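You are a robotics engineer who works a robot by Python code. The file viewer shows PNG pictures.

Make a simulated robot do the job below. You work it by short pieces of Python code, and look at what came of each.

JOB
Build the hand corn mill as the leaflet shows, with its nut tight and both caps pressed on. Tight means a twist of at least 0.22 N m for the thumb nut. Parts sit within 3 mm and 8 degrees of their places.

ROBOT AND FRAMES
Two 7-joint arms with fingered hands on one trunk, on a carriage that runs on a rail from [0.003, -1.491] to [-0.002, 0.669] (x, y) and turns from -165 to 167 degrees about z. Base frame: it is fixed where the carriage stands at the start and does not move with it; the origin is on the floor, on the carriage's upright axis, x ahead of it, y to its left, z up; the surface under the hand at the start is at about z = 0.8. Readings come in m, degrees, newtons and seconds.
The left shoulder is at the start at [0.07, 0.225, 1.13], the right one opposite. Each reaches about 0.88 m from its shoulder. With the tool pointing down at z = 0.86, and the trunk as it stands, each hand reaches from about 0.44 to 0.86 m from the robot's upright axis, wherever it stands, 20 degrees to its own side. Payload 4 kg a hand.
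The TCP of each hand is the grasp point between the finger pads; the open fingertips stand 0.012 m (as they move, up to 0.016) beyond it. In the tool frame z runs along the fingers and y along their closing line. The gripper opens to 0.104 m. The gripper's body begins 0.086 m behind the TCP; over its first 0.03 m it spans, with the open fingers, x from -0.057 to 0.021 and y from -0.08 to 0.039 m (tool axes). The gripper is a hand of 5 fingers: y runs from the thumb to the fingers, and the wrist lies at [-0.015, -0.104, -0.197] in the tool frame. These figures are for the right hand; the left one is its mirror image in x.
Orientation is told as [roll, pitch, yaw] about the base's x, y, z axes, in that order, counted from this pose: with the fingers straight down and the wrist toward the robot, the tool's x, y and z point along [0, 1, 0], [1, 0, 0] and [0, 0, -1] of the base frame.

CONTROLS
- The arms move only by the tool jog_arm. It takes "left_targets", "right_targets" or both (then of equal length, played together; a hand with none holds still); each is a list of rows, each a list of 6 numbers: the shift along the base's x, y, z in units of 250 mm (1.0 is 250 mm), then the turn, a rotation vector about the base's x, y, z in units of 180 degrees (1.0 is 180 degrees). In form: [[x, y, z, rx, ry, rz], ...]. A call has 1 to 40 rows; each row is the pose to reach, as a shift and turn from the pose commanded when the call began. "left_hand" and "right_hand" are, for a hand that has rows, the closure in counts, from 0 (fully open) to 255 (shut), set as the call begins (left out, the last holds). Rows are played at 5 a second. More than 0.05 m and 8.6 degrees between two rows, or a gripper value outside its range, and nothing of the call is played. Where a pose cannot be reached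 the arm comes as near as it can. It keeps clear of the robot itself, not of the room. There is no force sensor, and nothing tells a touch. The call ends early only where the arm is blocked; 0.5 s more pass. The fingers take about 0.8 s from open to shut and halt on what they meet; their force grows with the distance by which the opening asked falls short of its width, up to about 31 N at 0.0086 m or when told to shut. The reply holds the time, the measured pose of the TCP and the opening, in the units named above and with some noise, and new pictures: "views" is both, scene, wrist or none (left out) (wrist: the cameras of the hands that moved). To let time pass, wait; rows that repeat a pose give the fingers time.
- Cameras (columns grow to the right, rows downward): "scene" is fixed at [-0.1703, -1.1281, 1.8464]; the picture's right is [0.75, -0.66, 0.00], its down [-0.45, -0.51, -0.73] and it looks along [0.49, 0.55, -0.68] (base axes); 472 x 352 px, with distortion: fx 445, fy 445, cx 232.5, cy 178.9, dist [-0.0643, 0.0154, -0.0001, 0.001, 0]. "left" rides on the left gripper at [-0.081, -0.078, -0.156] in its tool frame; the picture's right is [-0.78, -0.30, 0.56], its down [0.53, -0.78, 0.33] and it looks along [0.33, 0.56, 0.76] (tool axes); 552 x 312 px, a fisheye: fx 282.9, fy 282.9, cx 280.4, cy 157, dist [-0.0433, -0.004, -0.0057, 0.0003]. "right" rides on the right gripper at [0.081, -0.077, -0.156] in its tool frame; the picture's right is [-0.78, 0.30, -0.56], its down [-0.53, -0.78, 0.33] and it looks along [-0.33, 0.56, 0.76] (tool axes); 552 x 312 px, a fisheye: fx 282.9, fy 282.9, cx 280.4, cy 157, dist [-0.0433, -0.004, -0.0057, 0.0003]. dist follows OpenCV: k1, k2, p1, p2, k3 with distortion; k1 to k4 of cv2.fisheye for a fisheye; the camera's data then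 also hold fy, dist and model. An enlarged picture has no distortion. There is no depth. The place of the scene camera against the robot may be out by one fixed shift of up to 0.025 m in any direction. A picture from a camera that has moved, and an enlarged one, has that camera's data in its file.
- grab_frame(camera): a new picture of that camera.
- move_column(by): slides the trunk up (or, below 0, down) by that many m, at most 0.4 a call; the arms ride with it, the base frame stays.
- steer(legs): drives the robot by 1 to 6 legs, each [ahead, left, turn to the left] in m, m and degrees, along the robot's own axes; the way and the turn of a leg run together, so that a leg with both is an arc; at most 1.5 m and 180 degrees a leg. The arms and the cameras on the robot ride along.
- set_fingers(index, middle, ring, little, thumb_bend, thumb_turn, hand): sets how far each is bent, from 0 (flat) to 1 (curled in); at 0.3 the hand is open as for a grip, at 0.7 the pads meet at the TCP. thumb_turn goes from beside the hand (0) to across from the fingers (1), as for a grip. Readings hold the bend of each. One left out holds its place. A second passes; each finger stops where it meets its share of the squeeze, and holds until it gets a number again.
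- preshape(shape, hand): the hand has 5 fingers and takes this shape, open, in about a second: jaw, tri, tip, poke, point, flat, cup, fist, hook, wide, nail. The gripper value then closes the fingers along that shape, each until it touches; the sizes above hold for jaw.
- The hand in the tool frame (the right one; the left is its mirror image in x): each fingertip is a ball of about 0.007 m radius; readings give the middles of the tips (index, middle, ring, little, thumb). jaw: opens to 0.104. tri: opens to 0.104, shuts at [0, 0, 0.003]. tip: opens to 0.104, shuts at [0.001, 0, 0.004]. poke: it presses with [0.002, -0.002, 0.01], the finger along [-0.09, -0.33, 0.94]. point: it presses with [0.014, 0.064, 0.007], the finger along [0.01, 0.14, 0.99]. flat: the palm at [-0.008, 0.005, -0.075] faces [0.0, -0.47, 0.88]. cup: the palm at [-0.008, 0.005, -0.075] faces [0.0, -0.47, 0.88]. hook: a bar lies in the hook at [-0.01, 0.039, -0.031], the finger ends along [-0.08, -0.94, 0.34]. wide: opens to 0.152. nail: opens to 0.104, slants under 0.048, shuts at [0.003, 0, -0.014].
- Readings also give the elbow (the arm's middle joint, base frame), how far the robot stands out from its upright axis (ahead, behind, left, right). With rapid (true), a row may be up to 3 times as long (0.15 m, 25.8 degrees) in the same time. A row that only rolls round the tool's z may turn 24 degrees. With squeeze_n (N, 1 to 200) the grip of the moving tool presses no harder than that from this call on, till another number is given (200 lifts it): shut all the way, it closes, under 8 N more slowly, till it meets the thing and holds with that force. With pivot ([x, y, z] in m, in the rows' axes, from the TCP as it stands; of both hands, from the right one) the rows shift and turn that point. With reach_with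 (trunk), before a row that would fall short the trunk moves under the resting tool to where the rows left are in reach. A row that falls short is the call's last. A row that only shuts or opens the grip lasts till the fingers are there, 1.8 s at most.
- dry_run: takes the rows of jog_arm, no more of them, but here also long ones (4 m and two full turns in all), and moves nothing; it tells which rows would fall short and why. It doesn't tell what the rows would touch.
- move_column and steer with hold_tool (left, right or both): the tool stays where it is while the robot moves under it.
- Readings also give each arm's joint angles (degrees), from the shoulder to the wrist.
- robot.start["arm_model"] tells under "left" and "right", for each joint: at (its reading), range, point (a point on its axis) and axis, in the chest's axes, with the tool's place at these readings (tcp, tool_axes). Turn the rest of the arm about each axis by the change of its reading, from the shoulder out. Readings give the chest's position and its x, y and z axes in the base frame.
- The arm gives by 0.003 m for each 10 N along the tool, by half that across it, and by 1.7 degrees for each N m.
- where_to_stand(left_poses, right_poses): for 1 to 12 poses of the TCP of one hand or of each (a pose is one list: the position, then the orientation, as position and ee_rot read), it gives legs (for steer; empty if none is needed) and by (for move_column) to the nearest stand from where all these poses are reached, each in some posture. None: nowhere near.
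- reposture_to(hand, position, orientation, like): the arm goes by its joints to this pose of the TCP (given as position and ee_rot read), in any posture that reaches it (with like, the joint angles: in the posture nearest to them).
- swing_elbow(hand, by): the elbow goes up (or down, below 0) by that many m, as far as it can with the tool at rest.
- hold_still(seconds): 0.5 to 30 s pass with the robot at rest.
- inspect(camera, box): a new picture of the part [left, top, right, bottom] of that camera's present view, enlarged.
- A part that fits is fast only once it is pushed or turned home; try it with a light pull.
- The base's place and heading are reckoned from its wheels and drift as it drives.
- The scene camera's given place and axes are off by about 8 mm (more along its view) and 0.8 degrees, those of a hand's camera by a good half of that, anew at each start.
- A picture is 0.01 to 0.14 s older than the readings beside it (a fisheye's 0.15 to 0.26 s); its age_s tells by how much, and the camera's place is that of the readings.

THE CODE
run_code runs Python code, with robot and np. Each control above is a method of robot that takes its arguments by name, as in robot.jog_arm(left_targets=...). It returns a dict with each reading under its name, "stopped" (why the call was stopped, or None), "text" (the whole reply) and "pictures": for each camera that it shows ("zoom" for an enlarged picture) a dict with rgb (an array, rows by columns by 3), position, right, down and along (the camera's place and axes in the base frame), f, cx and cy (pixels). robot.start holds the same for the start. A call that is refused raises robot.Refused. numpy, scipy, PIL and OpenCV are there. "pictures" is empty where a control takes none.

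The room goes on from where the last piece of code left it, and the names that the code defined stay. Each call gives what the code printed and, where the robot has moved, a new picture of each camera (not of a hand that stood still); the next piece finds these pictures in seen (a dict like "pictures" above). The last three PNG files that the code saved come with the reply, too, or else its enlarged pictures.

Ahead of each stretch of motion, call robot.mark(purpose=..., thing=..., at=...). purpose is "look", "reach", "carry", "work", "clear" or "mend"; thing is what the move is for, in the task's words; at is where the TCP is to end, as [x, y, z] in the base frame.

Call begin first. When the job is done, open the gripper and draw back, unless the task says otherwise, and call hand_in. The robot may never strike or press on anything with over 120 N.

Request:
begin()

```text
The code runs in /workdir/runs/start0.
time: 0.0
left_position: [0.6187, -0.0879, 1.1576]
left_ee_rot: [0.0, -0.1, 0.1]
left_opening: 0.1035
left_shape: jaw
left_bend: [0.3, 0.3, 0.3, 0.3, 0.3, 0.97]
left_fingertips: [[-0.0064, 0.0577, 0.0029], [0.011, 0.059, 0.0043], [0.0275, 0.0601, 0.0], [0.0431, 0.0566, -0.0186], [-0.0006, -0.0594, 0.0018]]
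left_joint angles: [114.7, 0.1, -86.4, 64.2, -102.7, 87.9, -116.0]
left_elbow: [0.3774, 0.2049, 1.2741]
right_position: [0.314, -0.4764, 1.1569]
right_ee_rot: [0.0, 0.0, 0.0]
right_opening: 0.1036
right_shape: jaw
right_bend: [0.3, 0.3, 0.3, 0.3, 0.3, 0.97]
right_fingertips: [[0.0067, 0.0579, 0.0033], [-0.0103, 0.0587, 0.0033], [-0.0278, 0.0588, -0.0002], [-0.0427, 0.0575, -0.0186], [-0.0008, -0.0595, 0.0016]]
right_joint angles: [-9.5, 77.6, 71.2, 117.9, 93.7, -115.2, 17.9]
right_elbow: [0.0655, -0.5598, 1.0735]
trunk travel left (down, up): [-0.625, 0.315]
robot x, y, heading: [0.0012, -0.0016, -0.2]
stands out: [0.695, 0.228, 0.89, 1.711]
chest position: [-0.0007, 0.0012, 1.1299]
chest axes: [[1.0, 0.0, 0.0], [0.0, 1.0, 0.0], [0.0, 0.0, 1.0]]
at 0 s; pictures: scene, right, left
```

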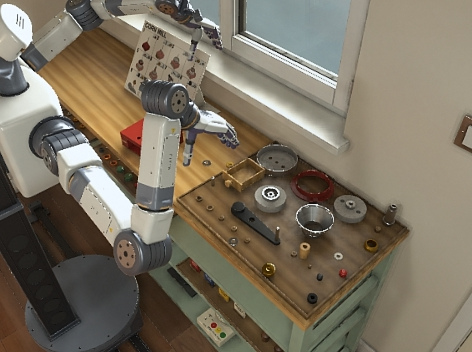

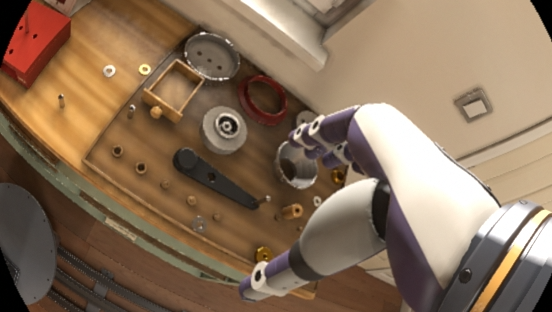

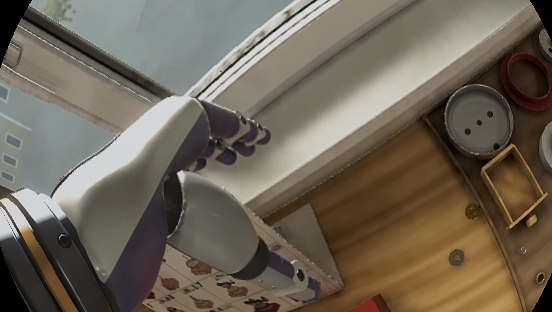

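```python
import numpy as np, cv2, os
from PIL import Image
print(robot.start.keys())
print(robot.start['arm_model'])
for k,v in robot.start['pictures'].items():
    print(k,{a:b for a,b in v.items() if a!='rgb'})
r=robot.inspect(camera='scene',box=[115,10,225,115])
z=r['pictures']['zoom']; print({a:b for a,b in z.items() if a!='rgb'}, z['rgb'].shape)
print(r['text'])
```

```text
dict_keys(['stopped', 'text', 'time', 'left_position', 'left_ee_rot', 'left_opening', 'left_shape', 'left_bend', 'left_fingertips', 'left_joint angles', 'left_elbow', 'right_position', 'right_ee_rot', 'right_opening', 'right_shape', 'right_bend', 'right_fingertips', 'right_joint angles', 'right_elbow', 'trunk travel left (down, up)', 'robot x, y, heading', 'stands out', 'chest position', 'chest axes', 'pictures', 'arm_model'])
{'left': {'at': [114.69, 0.05, -86.36, 64.17, -102.68, 87.86, -116.0], 'range': [[-66.0, 170.0], [-23.0, 147.0], [-147.0, 147.0], [2.0, 144.0], [-164.0, 164.0], [-115.0, 115.0], [-172.0, 172.0]], 'point': [[0.07, 0.155, 0.0], [0.07, 0.225, 0.0], [0.1626, 0.2251, 0.0426], [0.3784, 0.2053, 0.1432], [0.4331, 0.1221, 0.1742], [0.5142, -0.0733, 0.2252], [0.5473, -0.0733, 0.1812]], 'axis': [[0.0, -1.0, 0.0], [-0.4177, 0.0, 0.9086], [-0.9086, -0.0009, -0.4177], [0.4169, -0.0635, -0.9067], [-0.3727, 0.8979, -0.2343], [0.7173, 0.4389, 0.5411], [-0.6022, 0.0, 0.7983]], 'slides': [False, False, False, False, False, False, False], 'tcp': [0.6188, -0.0883, 0.028], 'tool_axes': [[-0.0005, 1.0, -0.0003], [1.0, 0.0005, 0.0005], [0.0005, -0.0003, -1.0]]}, 'right': {'at': [-9.5, 77.6, 71.22, 117.94, 93.69, -115.17, 17.9], 'range': [[-66.0, 170.0], [-23.0, 147.0], [-147.0, 147.0], [2.0, 144.0], [-164.0, 164.0], [-115.0, 115.0], [-172.0, 172.0]], 'point': [[0.07, -0.155, 0.0], [0.07, -0.225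, 0.0], [0.0664, -0.3246, -0.0216], [0.0673, -0.5611, -0.0548], [0.1153, -0.5518, 0.0373], [0.2093, -0.4913, 0.224], [0.2424, -0.4913, 0.1801]], 'axis': [[0.0, -1.0, 0.0], [-0.9863, 0.0, 0.165], [-0.0354, -0.9767, -0.2118], [-0.8819, -0.0691, 0.4664], [0.4319, 0.2781, 0.858], [0.2455, -0.9516, 0.1849], [0.6018, 0.0001, -0.7986]], 'slides': [False, False, False, False, False, False, False], 'tcp': [0.3138, -0.4763, 0.0268], 'tool_axes': [[0.0, 1.0, 0.0001], [1.0, 0.0, 0.0], [0.0, 0.0001, -1.0]]}}
scene {'position': array([-0.1703, -1.1281,  1.8464]), 'right': array([ 0.7471, -0.6647,  0.    ]), 'down': array([-0.454 , -0.5103, -0.7305]), 'along': array([ 0.4855,  0.5457, -0.683 ]), 'f': 445.0, 'cx': 232.5, 'cy': 178.9, 'fy': 445.0, 'dist': array([-0.0643,  0.0154, -0.0001,  0.001 ,  0.    ]), 'model': 'radial', 'age_s': 0.043}
right {'position': array([ 0.2357, -0.3939,  1.3118]), 'right': array([ 0.2949, -0.7754,  0.5584]), 'down': array([-0.7779, -0.5341, -0.3308]), 'along': array([ 0.5548, -0.3369, -0.7608]), 'f': 282.9, 'cx': 280.4, 'cy': 157.0, 'fy': 282.9, 'dist': array([-0.0433, -0.004 , -0.0057,  0.0003]), 'model': 'fisheye', 'age_s': 0.219}
left {'position': array([ 0.5409, -0.1702,  1.3129]), 'right': array([-0.2956, -0.7765, -0.5564]), 'down': array([-0.7774,  0.5341, -0.3323]), 'along': array([ 0.5552,  0.3343, -0.7615]), 'f': 282.9, 'cx': 280.4, 'cy': 157.0, 'fy': 282.9, 'dist': array([-0.0433, -0.004 , -0.0057,  0.0003]), 'model': 'fisheye', 'age_s': 0.254}
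{'position': array([-0.1703, -1.1281,  1.8464]), 'right': array([ 0.7471, -0.6647,  0.    ]), 'down': array([-0.454 , -0.5103, -0.7305]), 'along': array([ 0.4855,  0.5457, -0.683 ]), 'f': 1454.3, 'cx': 443.1, 'cy': 559.7, 'age_s': 0.043} (351, 472, 3)
3.27 times; it has an f, cx and cy of its own
at 0 s; pictures: 002_zoom.png
```

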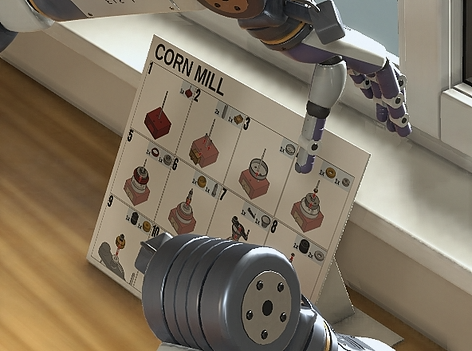

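```python
def sv(img,name,scale=1):
    im=Image.fromarray(np.asarray(img).astype(np.uint8))
    if scale!=1: im=im.resize((int(im.width*scale),int(im.height*scale)),Image.LANCZOS)
    im.save(name)
def insp(cam,box):
    r=robot.inspect(camera=cam,box=list(box)); return r['pictures']['zoom']
a=insp('scene',[125,22,185,67]); print(a['f'])
b=insp('scene',[160,35,215,85]); print(b['f'])
c=insp('scene',[120,52,180,102]);
sv(a['rgb'],'a.png',2);sv(b['rgb'],'b.png',2);sv(c['rgb'],'c.png',2)
```

```text
3369.7
3064.3
at 0 s; pictures: a.png, b.png, c.png
```

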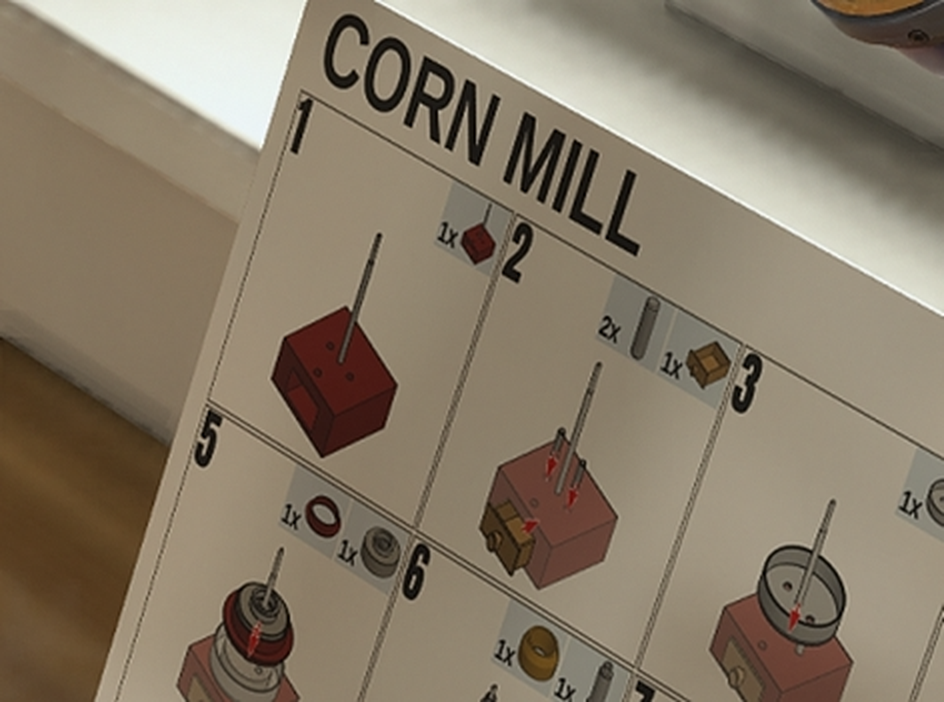

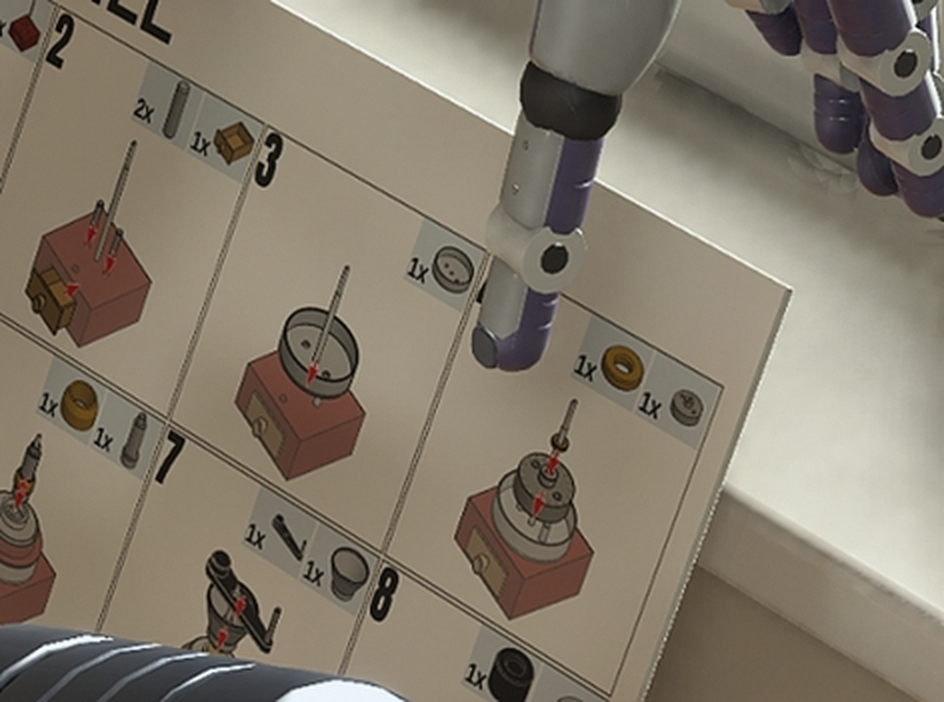

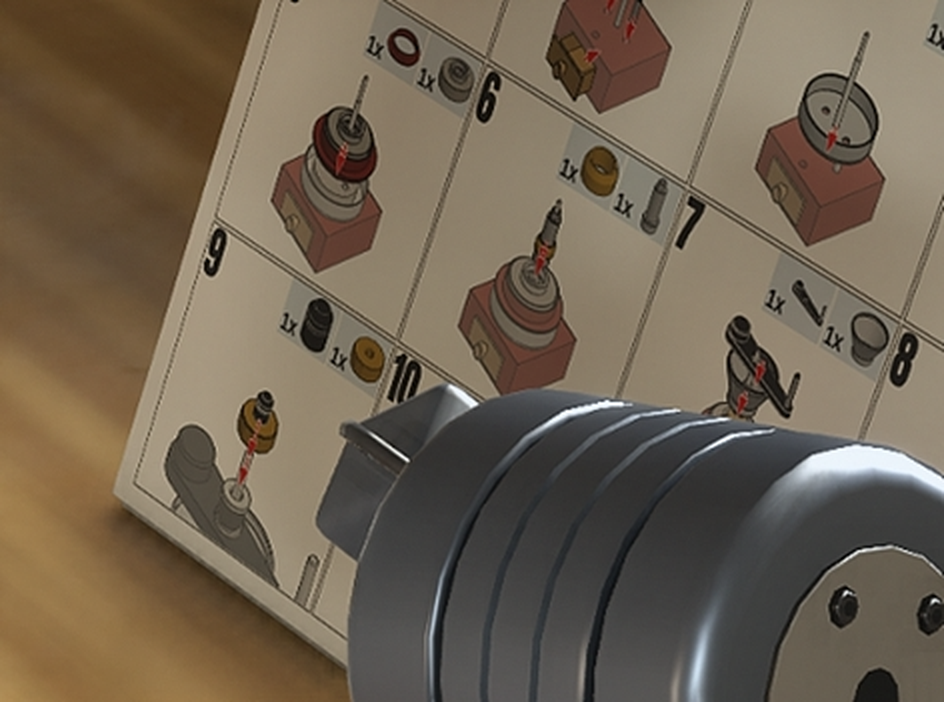

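```python
a=insp('scene',[170,135,300,235]); 
b=insp('scene',[280,140,415,240]); 
c=insp('scene',[230,220,385,330]);
sv(a['rgb'],'a.png',2);sv(b['rgb'],'b.png',2);sv(c['rgb'],'c.png',2)
```

```text
at 0 s; pictures: a.png, b.png, c.png
```

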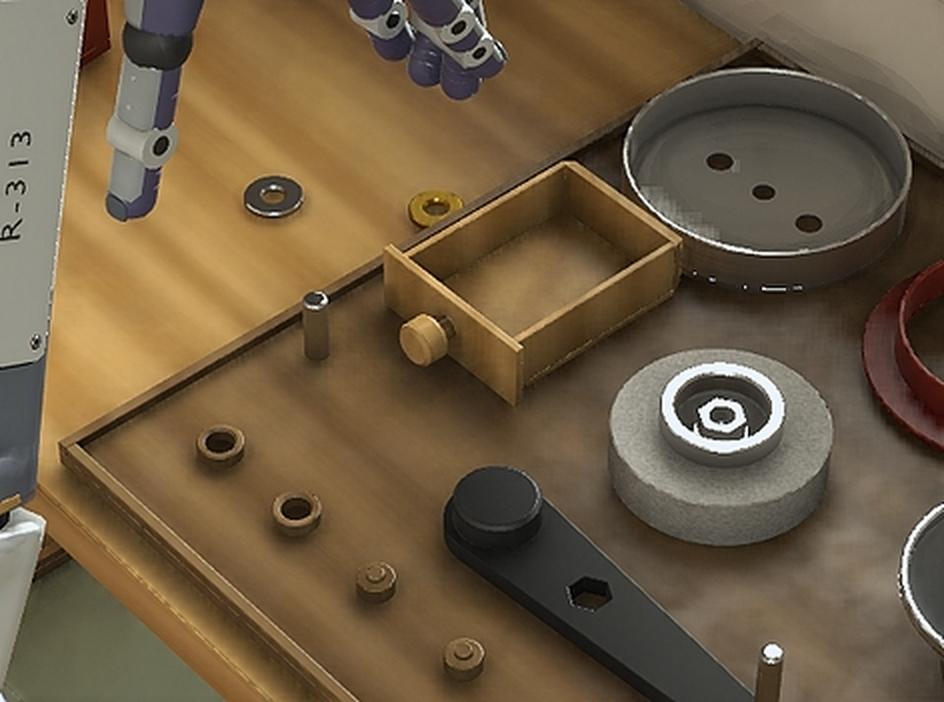

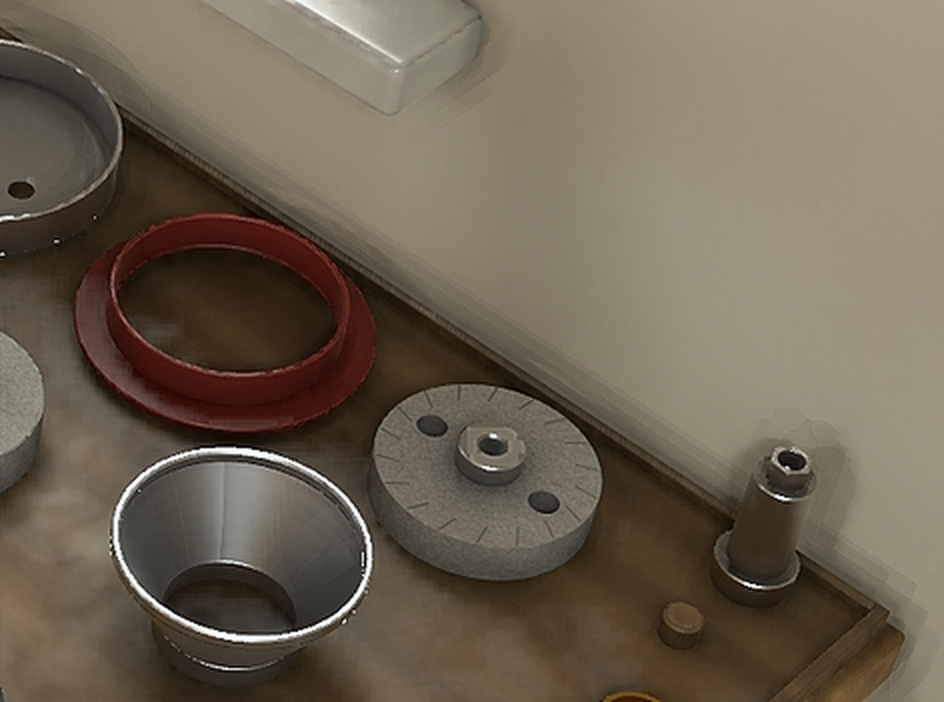

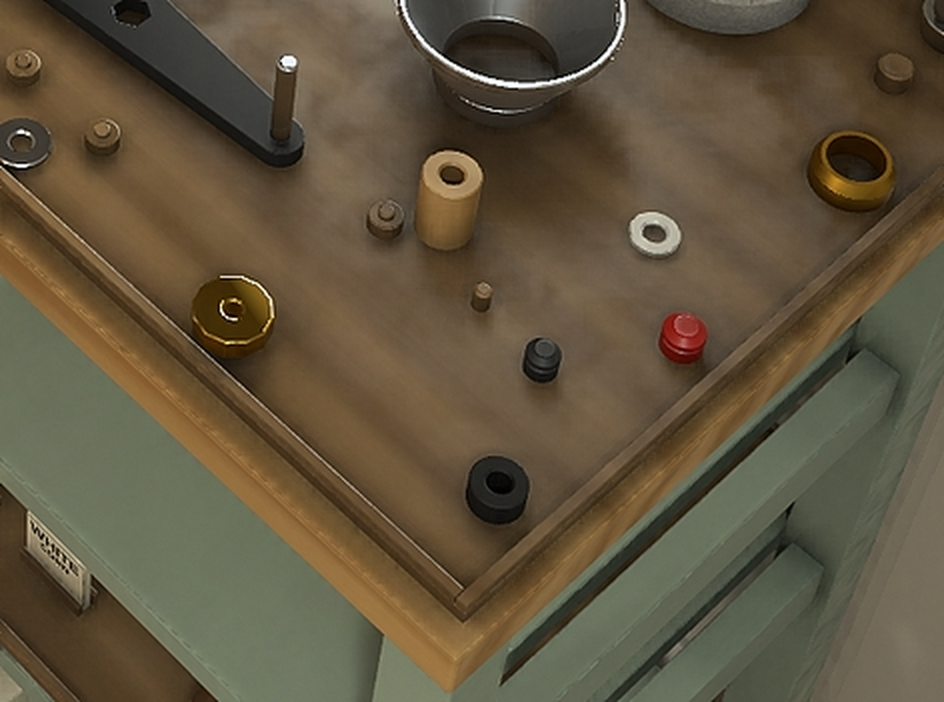

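```python
a=insp('right',[0,0,160,130]); 
b=insp('right',[130,20,330,170]); 
c=insp('right',[90,130,330,280]);
sv(a['rgb'],'a.png',2);sv(b['rgb'],'b.png',2);sv(c['rgb'],'c.png',2)
```

```text
at 0 s; pictures: a.png, b.png, c.png
```

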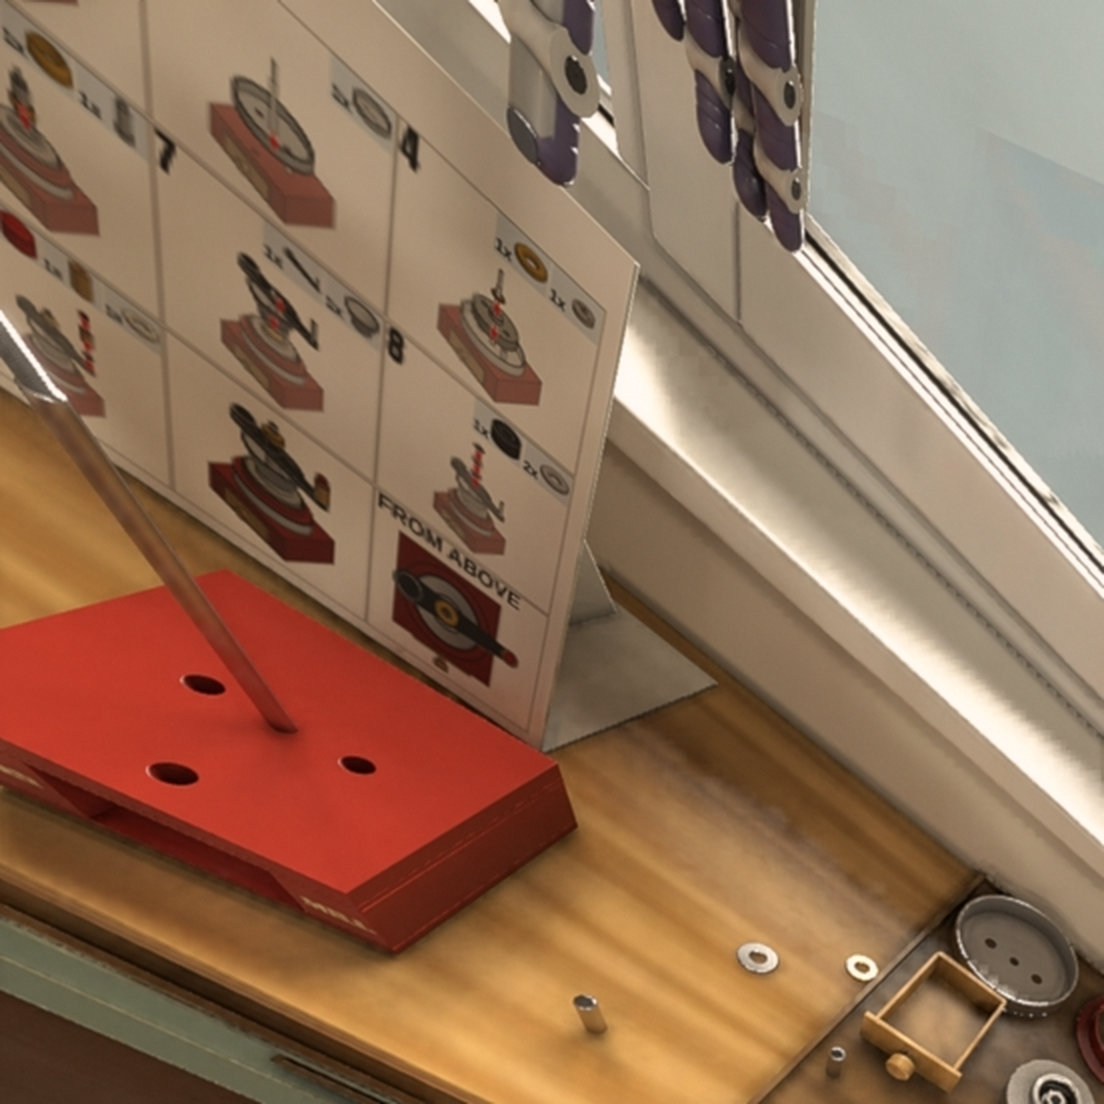

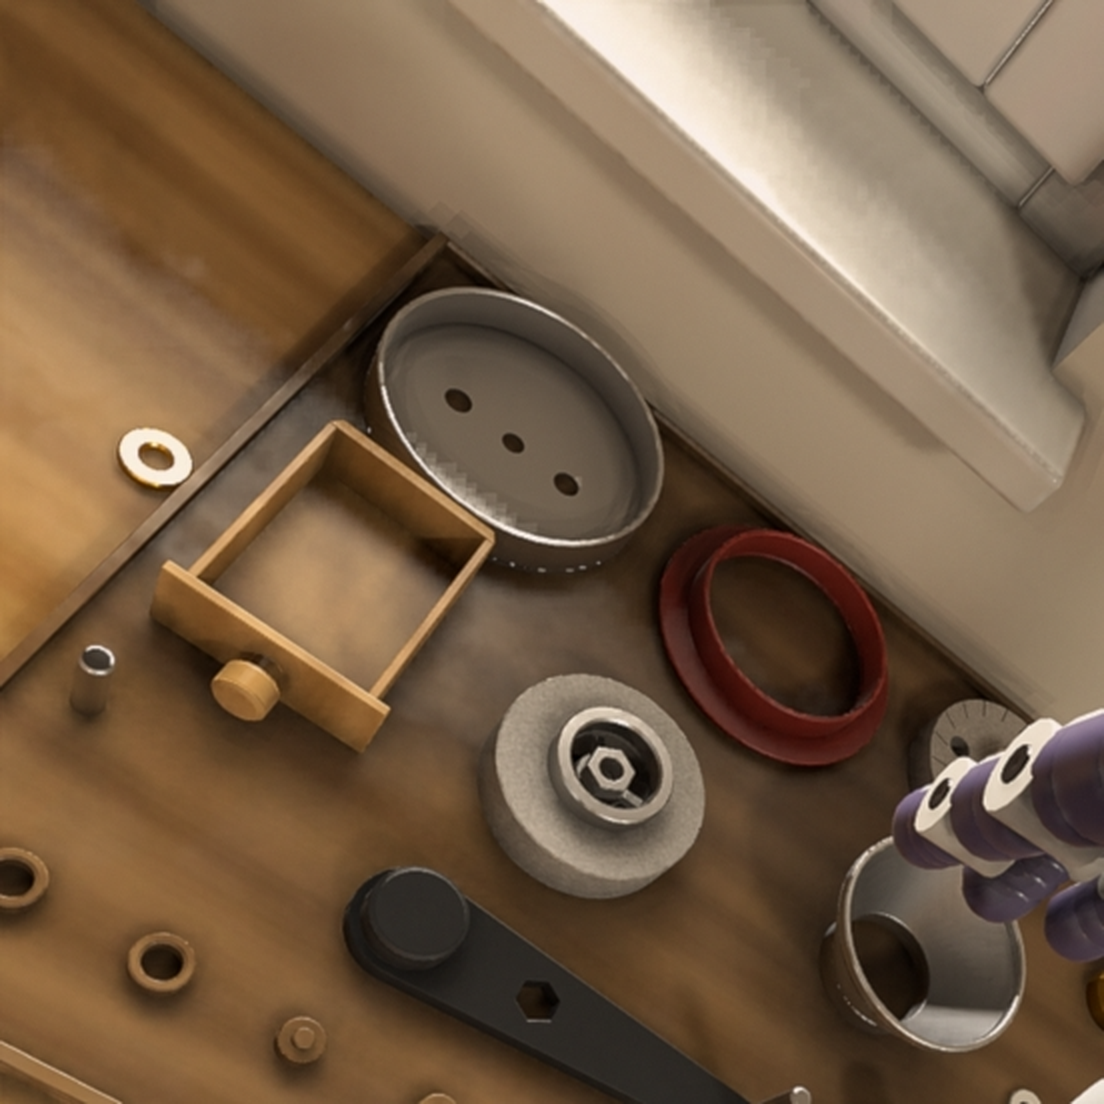

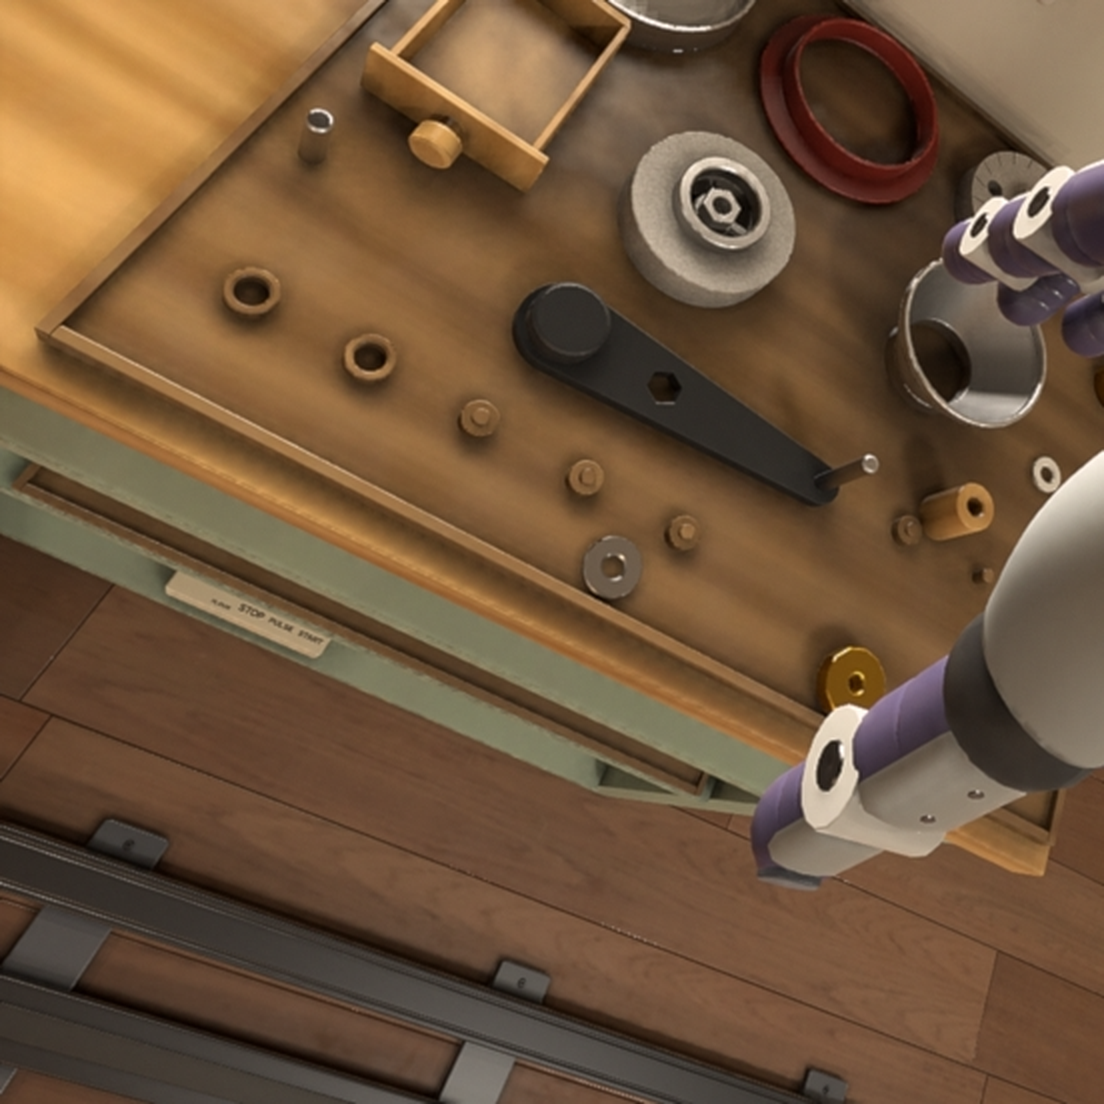

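```python
import time
a=insp('right',[0,0,50,50]); 
b=insp('left',[130,200,350,312]); 
c=insp('left',[400,60,552,312]);
print(a['f'],a['rgb'].shape)
sv(a['rgb'],'a.png',2);sv(b['rgb'],'b.png',2);sv(c['rgb'],'c.png',2)
```

```text
352.3 (552, 552, 3)
at 0 s; pictures: a.png, b.png, c.png
```

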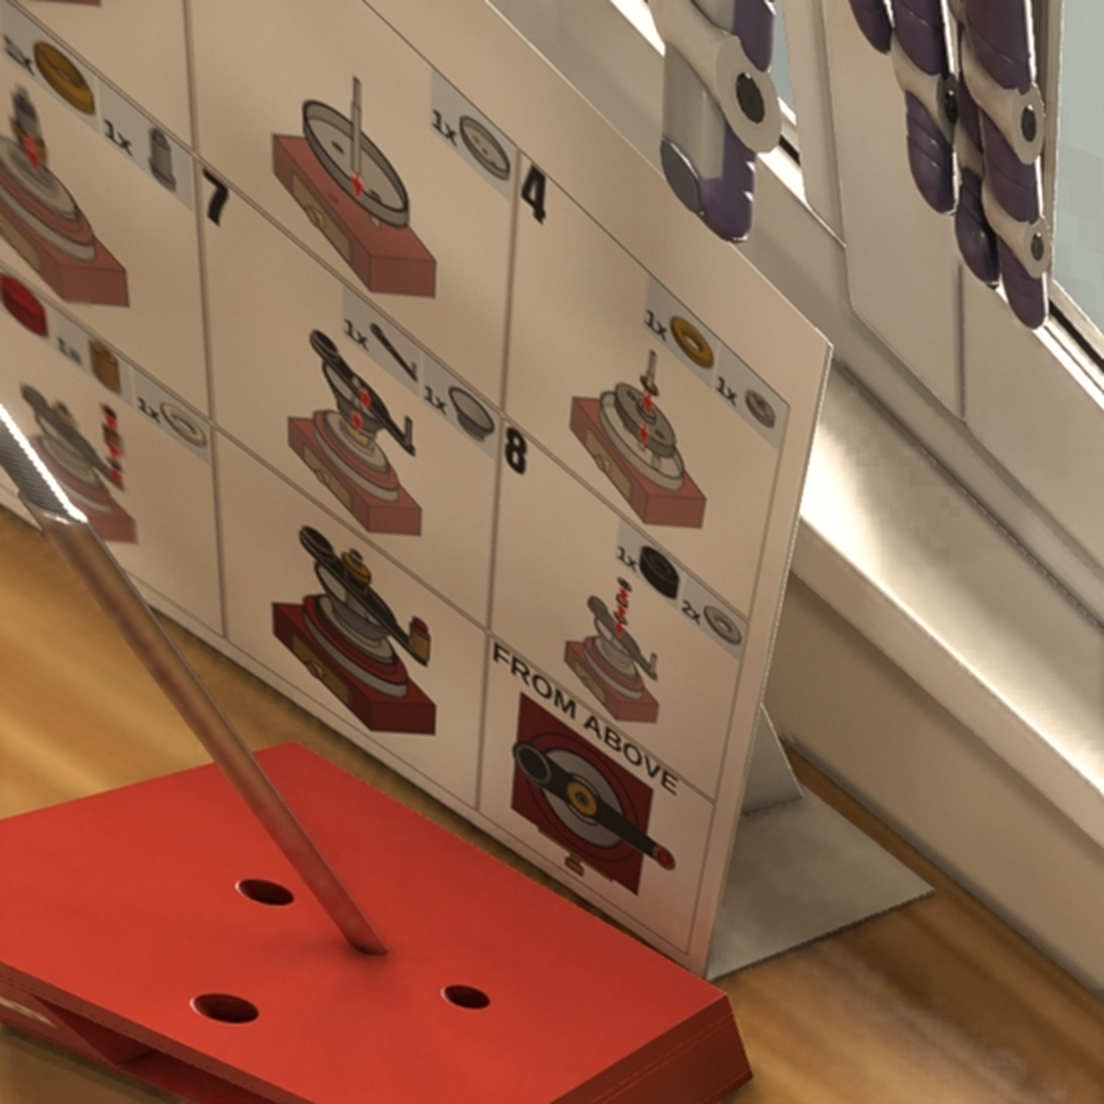

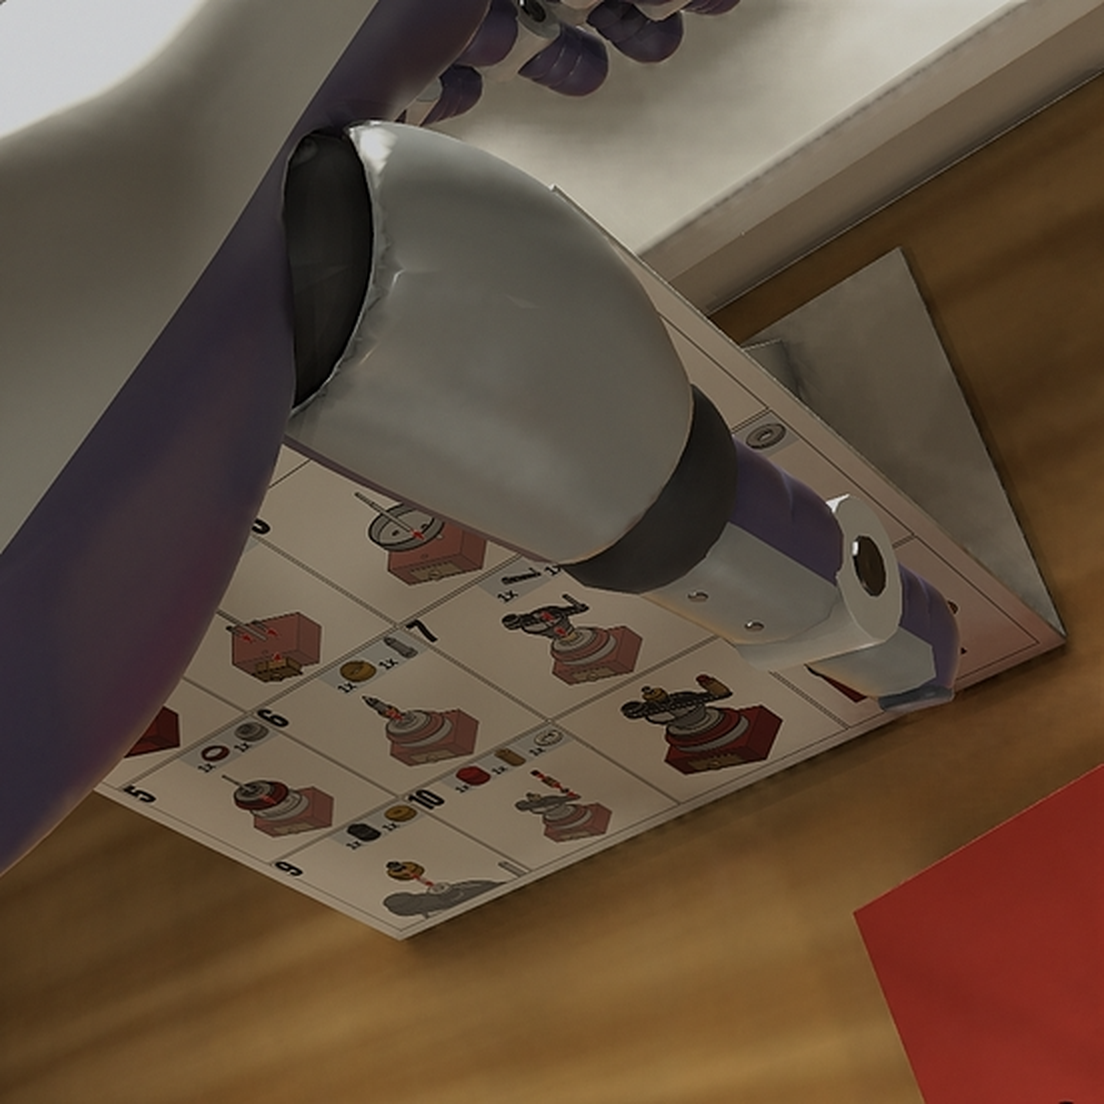

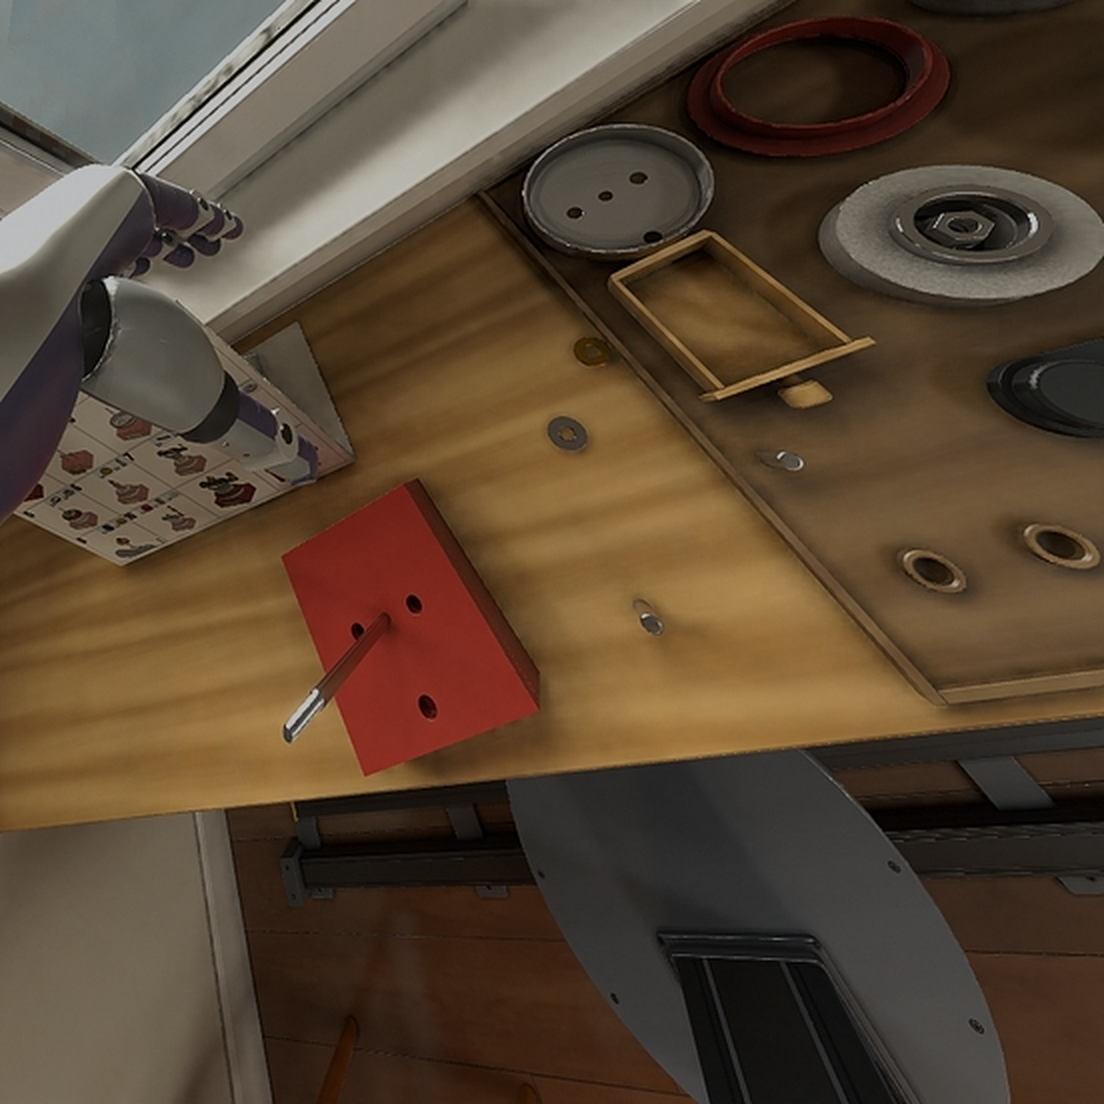

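```python
for z in (a,b,c): print({k:v for k,v in z.items() if k!='rgb'})
for box in ([200,100,260,160],[0,40,60,100],[20,20,40,40],[440,180,480,220],[30,60,70,100]):
    z=insp('right',box); print(box,z['f'],z['cx'],z['cy'],z['rgb'].shape, z['along'])
import inspect as I
print([m for m in dir(robot) if not m.startswith('_')])
print(os.listdir('.'))
```

```text
{'position': array([ 0.2357, -0.3939,  1.3118]), 'right': array([ 0.2949, -0.7754,  0.5584]), 'down': array([-0.7779, -0.5341, -0.3308]), 'along': array([ 0.5548, -0.3369, -0.7608]), 'f': 352.3, 'cx': 755.3, 'cy': 755.3, 'age_s': 0.219}
{'position': array([ 0.5409, -0.1702,  1.3129]), 'right': array([-0.2956, -0.7765, -0.5564]), 'down': array([-0.7774,  0.5341, -0.3323]), 'along': array([ 0.5552,  0.3343, -0.7615]), 'f': 560.1, 'cx': 391.0, 'cy': 30.9, 'age_s': 0.254}
{'position': array([ 0.5409, -0.1702,  1.3129]), 'right': array([-0.2956, -0.7765, -0.5564]), 'down': array([-0.7774,  0.5341, -0.3323]), 'along': array([ 0.5552,  0.3343, -0.7615]), 'f': 197.7, 'cx': 127.8, 'cy': 127.8, 'age_s': 0.254}
[200, 100, 260, 160] 2059.2 657.2 482.6 (552, 552, 3) [ 0.5548 -0.3369 -0.7608]
[0, 40, 60, 100] 295.3 633.1 633.1 (552, 552, 3) [ 0.5548 -0.3369 -0.7608]
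[20, 20, 40, 40] 1269.7 2319.2 1316.1 (552, 552, 3) [ 0.5548 -0.3369 -0.7608]
[440, 180, 480, 220] 2059.2 -1325.0 -115.1 (552, 552, 3) [ 0.5548 -0.3369 -0.7608]
[30, 60, 70, 100] 1159.2 1691.9 758.1 (552, 552, 3) [ 0.5548 -0.3369 -0.7608]
['Refused', 'start']
['now.json', '.link', '.new', 'a.png', '.mark', 'c.png', '.shown', 'printed.txt', 'pics', 'b.png']
at 0 s; pictures: 017_zoom.png, 018_zoom.png, 019_zoom.png
```

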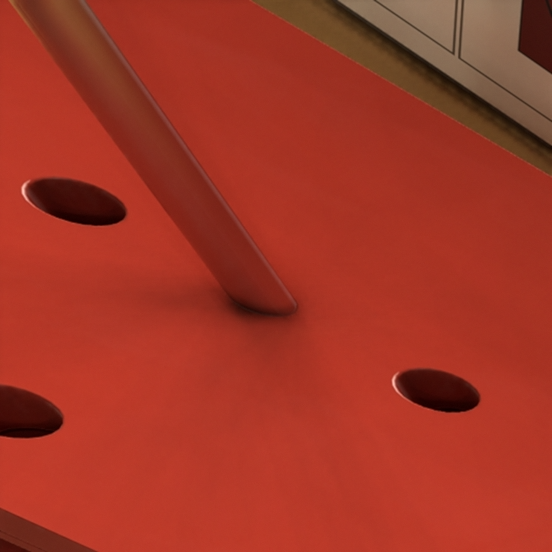

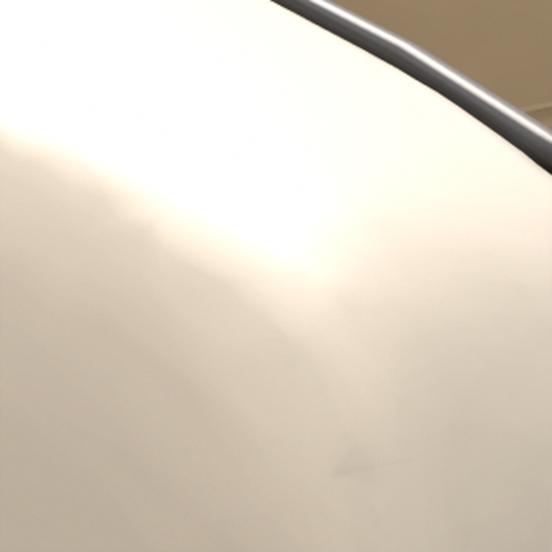

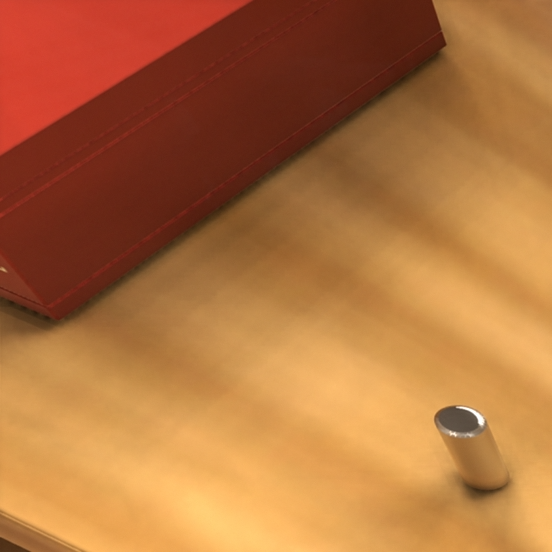

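```python
lib = r'''
import numpy as np, cv2, os, pickle, time
from PIL import Image, ImageDraw
from scipy.spatial.transform import Rotation as Ro
from scipy.optimize import least_squares
np.set_printoptions(precision=4,suppress=True,linewidth=160)
A=np.array
def sv(img,name,scale=1):
    im=Image.fromarray(np.asarray(img).astype(np.uint8))
    if scale!=1: im=im.resize((int(im.width*scale),int(im.height*scale)),Image.LANCZOS)
    im.save(name)
def camR(p):
    M=np.stack([p['right'],p['down'],p['along']],1).astype(float)
    U,_,Vt=np.linalg.svd(M); return U@Vt
def proj(p,P):
    P=np.asarray(P,float); sh=P.shape[:-1]; P=P.reshape(-1,3)
    c=(P-p['position'])@camR(p)
    m=p.get('model')
    if m=='fisheye':
        r=np.hypot(c[:,0],c[:,1])+1e-12; th=np.arctan2(r,c[:,2]); k=p['dist']
        td=th*(1+k[0]*th**2+k[1]*th**4+k[2]*th**6+k[3]*th**8)
        x=c[:,0]/r*td; y=c[:,1]/r*td
    else:
        zz=np.where(c[:,2]>1e-6,c[:,2],1e-6)
        x=c[:,0]/zz; y=c[:,1]/zz
        if m=='radial':
            k=p['dist']; r2=x*x+y*y; f=1+k[0]*r2+k[1]*r2**2+k[4]*r2**3
            x,y=x*f+2*k[2]*x*y+k[3]*(r2+2*x*x), y*f+k[2]*(r2+2*y*y)+2*k[3]*x*y
    return np.stack([p['f']*x+p['cx'],p['f']*y+p['cy']],-1).reshape(sh+(2,))
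def ray(p,u,v):
    x=(u-p['cx'])/p['f']; y=(v-p['cy'])/p['f']; m=p.get('model')
    if m=='fisheye':
        td=np.hypot(x,y)+1e-12; th=td; k=p['dist']
        for _ in range(30): th=td/(1+k[0]*th**2+k[1]*th**4+k[2]*th**6+k[3]*th**8)
        d=A([x/td*np.sin(th),y/td*np.sin(th),np.cos(th)])
    elif m=='radial':
        q=cv2.undistortPoints(A([[[x,y]]],float),np.eye(3),np.asarray(p['dist'],float))[0,0]; d=A([q[0],q[1],1])
    else: d=A([x,y,1.])
    d=camR(p)@d; return d/np.linalg.norm(d)
def onplane(p,u,v,z):
    d=ray(p,u,v); o=A(p['position'],float); return o+d*(z-o[2])/d[2]
def tri_rays(rs):
    M=np.zeros((3,3));b=np.zeros(3)
    for o,d in rs:
        Q=np.eye(3)-np.outer(d,d); M+=Q; b+=Q@o
    P=np.linalg.solve(M,b)
    return P,[round(1000*np.linalg.norm(np.cross(P-o,d)),2) for o,d in rs]
def tri(obs): return tri_rays([(A(p['position'],float),ray(p,u,v)) for p,u,v in obs])
def render(pics,P):
    # colour of the points P (h,w,3) from the sharpest of the pictures that holds them
    out=np.zeros(P.shape[:2]+(3,),np.uint8)
    for p in sorted(pics,key=lambda p:p['f']):
        uv=proj(p,P).astype(np.float32); h,w=p['rgb'].shape[:2]
        ok=(uv[...,0]>=0)&(uv[...,0]<=w-1)&(uv[...,1]>=0)&(uv[...,1]<=h-1)&(((P-p['position'])@p['along'])>0)
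        if not ok.any(): continue
        uv=np.clip(uv,-10,2000)
        im=cv2.remap(np.ascontiguousarray(p['rgb']),uv[...,0],uv[...,1],cv2.INTER_CUBIC,borderMode=cv2.BORDER_REPLICATE)
        out[ok]=im[ok]
    return out
'''
open('/workdir/lib0.py','w').write(lib); exec(lib)
def mosaic(cam,box,step):
    out=[]
    for y in range(box[1],box[3],step[1]):
        for x in range(box[0],box[2],step[0]):
            W,H=(472,352) if cam=='scene' else (552,312)
            bx=[max(0,x-2),max(0,y-2),min(W,x+step[0]+2),min(H,y+step[1]+2)]
            try: out.append(insp(cam,bx))
            except Exception as e: print(bx,e)
    return out
t=time.time()
M0={}
M0['scene']=mosaic('scene',[110,10,420,325],(72,53)); print(len(M0['scene']),time.time()-t)
M0['right']=mosaic('right',[0,0,380,300],(44,44)); print(len(M0['right']),time.time()-t)
M0['left']=mosaic('left',[400,30,552,312],(40,40))+mosaic('left',[140,220,400,312],(46,46)); print(len(M0['left']),time.time()-t)
for k in M0: print(k,[int(p['f']) for p in M0[k]])
S0=robot.start
sv(M0['scene'][0]['rgb'],'a.png',0.5)
```

```text
30 10.579194068908691
63 50.75420928001404
44 79.06540274620056
scene [2649, 2680, 2668, 2638, 2601, 2687, 2707, 2703, 2680, 2642, 2715, 2731, 2727, 2707, 2659, 2719, 2735, 2731, 2715, 2665, 2699, 2719, 2715, 2691, 2648, 2664, 2691, 2680, 2653, 2616]
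right [360, 837, 1359, 1875, 2059, 2059, 2059, 2059, 2059, 306, 1077, 1622, 2059, 2059, 2059, 2059, 2059, 2059, 767, 1285, 1847, 2059, 2059, 2059, 2059, 2059, 2059, 891, 1431, 2011, 2059, 2059, 2059, 2059, 2059, 2059, 788, 1309, 1878, 2059, 2059, 2059, 2059, 2059, 2059, 301, 1109, 1655, 2059, 2059, 2059, 2059, 2059, 2059, 351, 858, 1381, 1887, 2059, 2059, 2059, 2059, 2059]
left [2059, 1551, 1021, 326, 2059, 1794, 1241, 978, 2059, 1990, 1417, 1184, 2059, 2044, 1468, 1247, 2059, 1868, 1309, 1054, 2059, 1641, 1103, 311, 1881, 1364, 855, 363, 2059, 1568, 990, 465, 2059, 2059, 2059, 2059, 2059, 2059, 1913, 2059, 2059, 2059, 2059, 1942]
at 0 s; pictures: a.png
```

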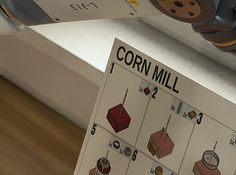

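```python
lib2=r'''
def ortho(pics,cx,cy,z,sx,sy,res,grid=None):
    # picture: up = +x, left = +y
    h=int(round(sx/res)); w=int(round(sy/res))
    X=cx-(np.arange(h)-(h-1)/2)*res; Y=cy-(np.arange(w)-(w-1)/2)*res
    P=np.stack([np.repeat(X[:,None],w,1),np.repeat(Y[None,:],h,0),np.full((h,w),z)],-1)
    im=render(pics,P)
    if grid:
        im=np.ascontiguousarray(im)
        for gx in np.arange(np.ceil(X.min()/grid),np.floor(X.max()/grid)+1)*grid:
            r=int(round((cx-gx)/res+(h-1)/2)); cv2.line(im,(0,r),(12,r),(0,255,255),1); cv2.putText(im,'%.3f'%gx,(14,r+4),0,0.4,(0,255,255),1)
            for gy in np.arange(np.ceil(Y.min()/grid),np.floor(Y.max()/grid)+1)*grid:
                c=int(round((cy-gy)/res+(w-1)/2)); cv2.drawMarker(im,(c,r),(0,255,255),cv2.MARKER_CROSS,5,1)
        for gy in np.arange(np.ceil(Y.min()/grid),np.floor(Y.max()/grid)+1)*grid:
            c=int(round((cy-gy)/res+(w-1)/2)); cv2.putText(im,'%.3f'%gy,(c-24,h-5),0,0.4,(0,255,255),1)
    return im
def vcam(pics,P,size,n=700,up=(0,0,1)):
    # an upright pinhole view from the pictures' place, aimed at P, size metres wide there
    o=A(pics[0]['position'],float); d=A(P,float)-o; L=np.linalg.norm(d); d/=L
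    r=np.cross(d,A(up,float)); r/=np.linalg.norm(r); dn=np.cross(d,r)
    f=n*L/size; c=(n-1)/2
    u,v=np.meshgrid(np.arange(n),np.arange(n))
    Q=o+L*(d+((u-c)/f)[...,None]*r+((v-c)/f)[...,None]*dn)
    return dict(position=o,right=r,down=dn,along=d,f=f,cx=c,cy=c,rgb=render(pics,Q))
'''
open('/workdir/lib1.py','w').write(lib2); exec(lib2)
for k,n in zip(('scene','right','left'),'abc'):
    sv(ortho(M0[k],0.52,-0.42,0.80,0.6,1.0,0.0008,0.05),n+'.png')
```

```text
at 0 s; pictures: a.png, b.png, c.png
```

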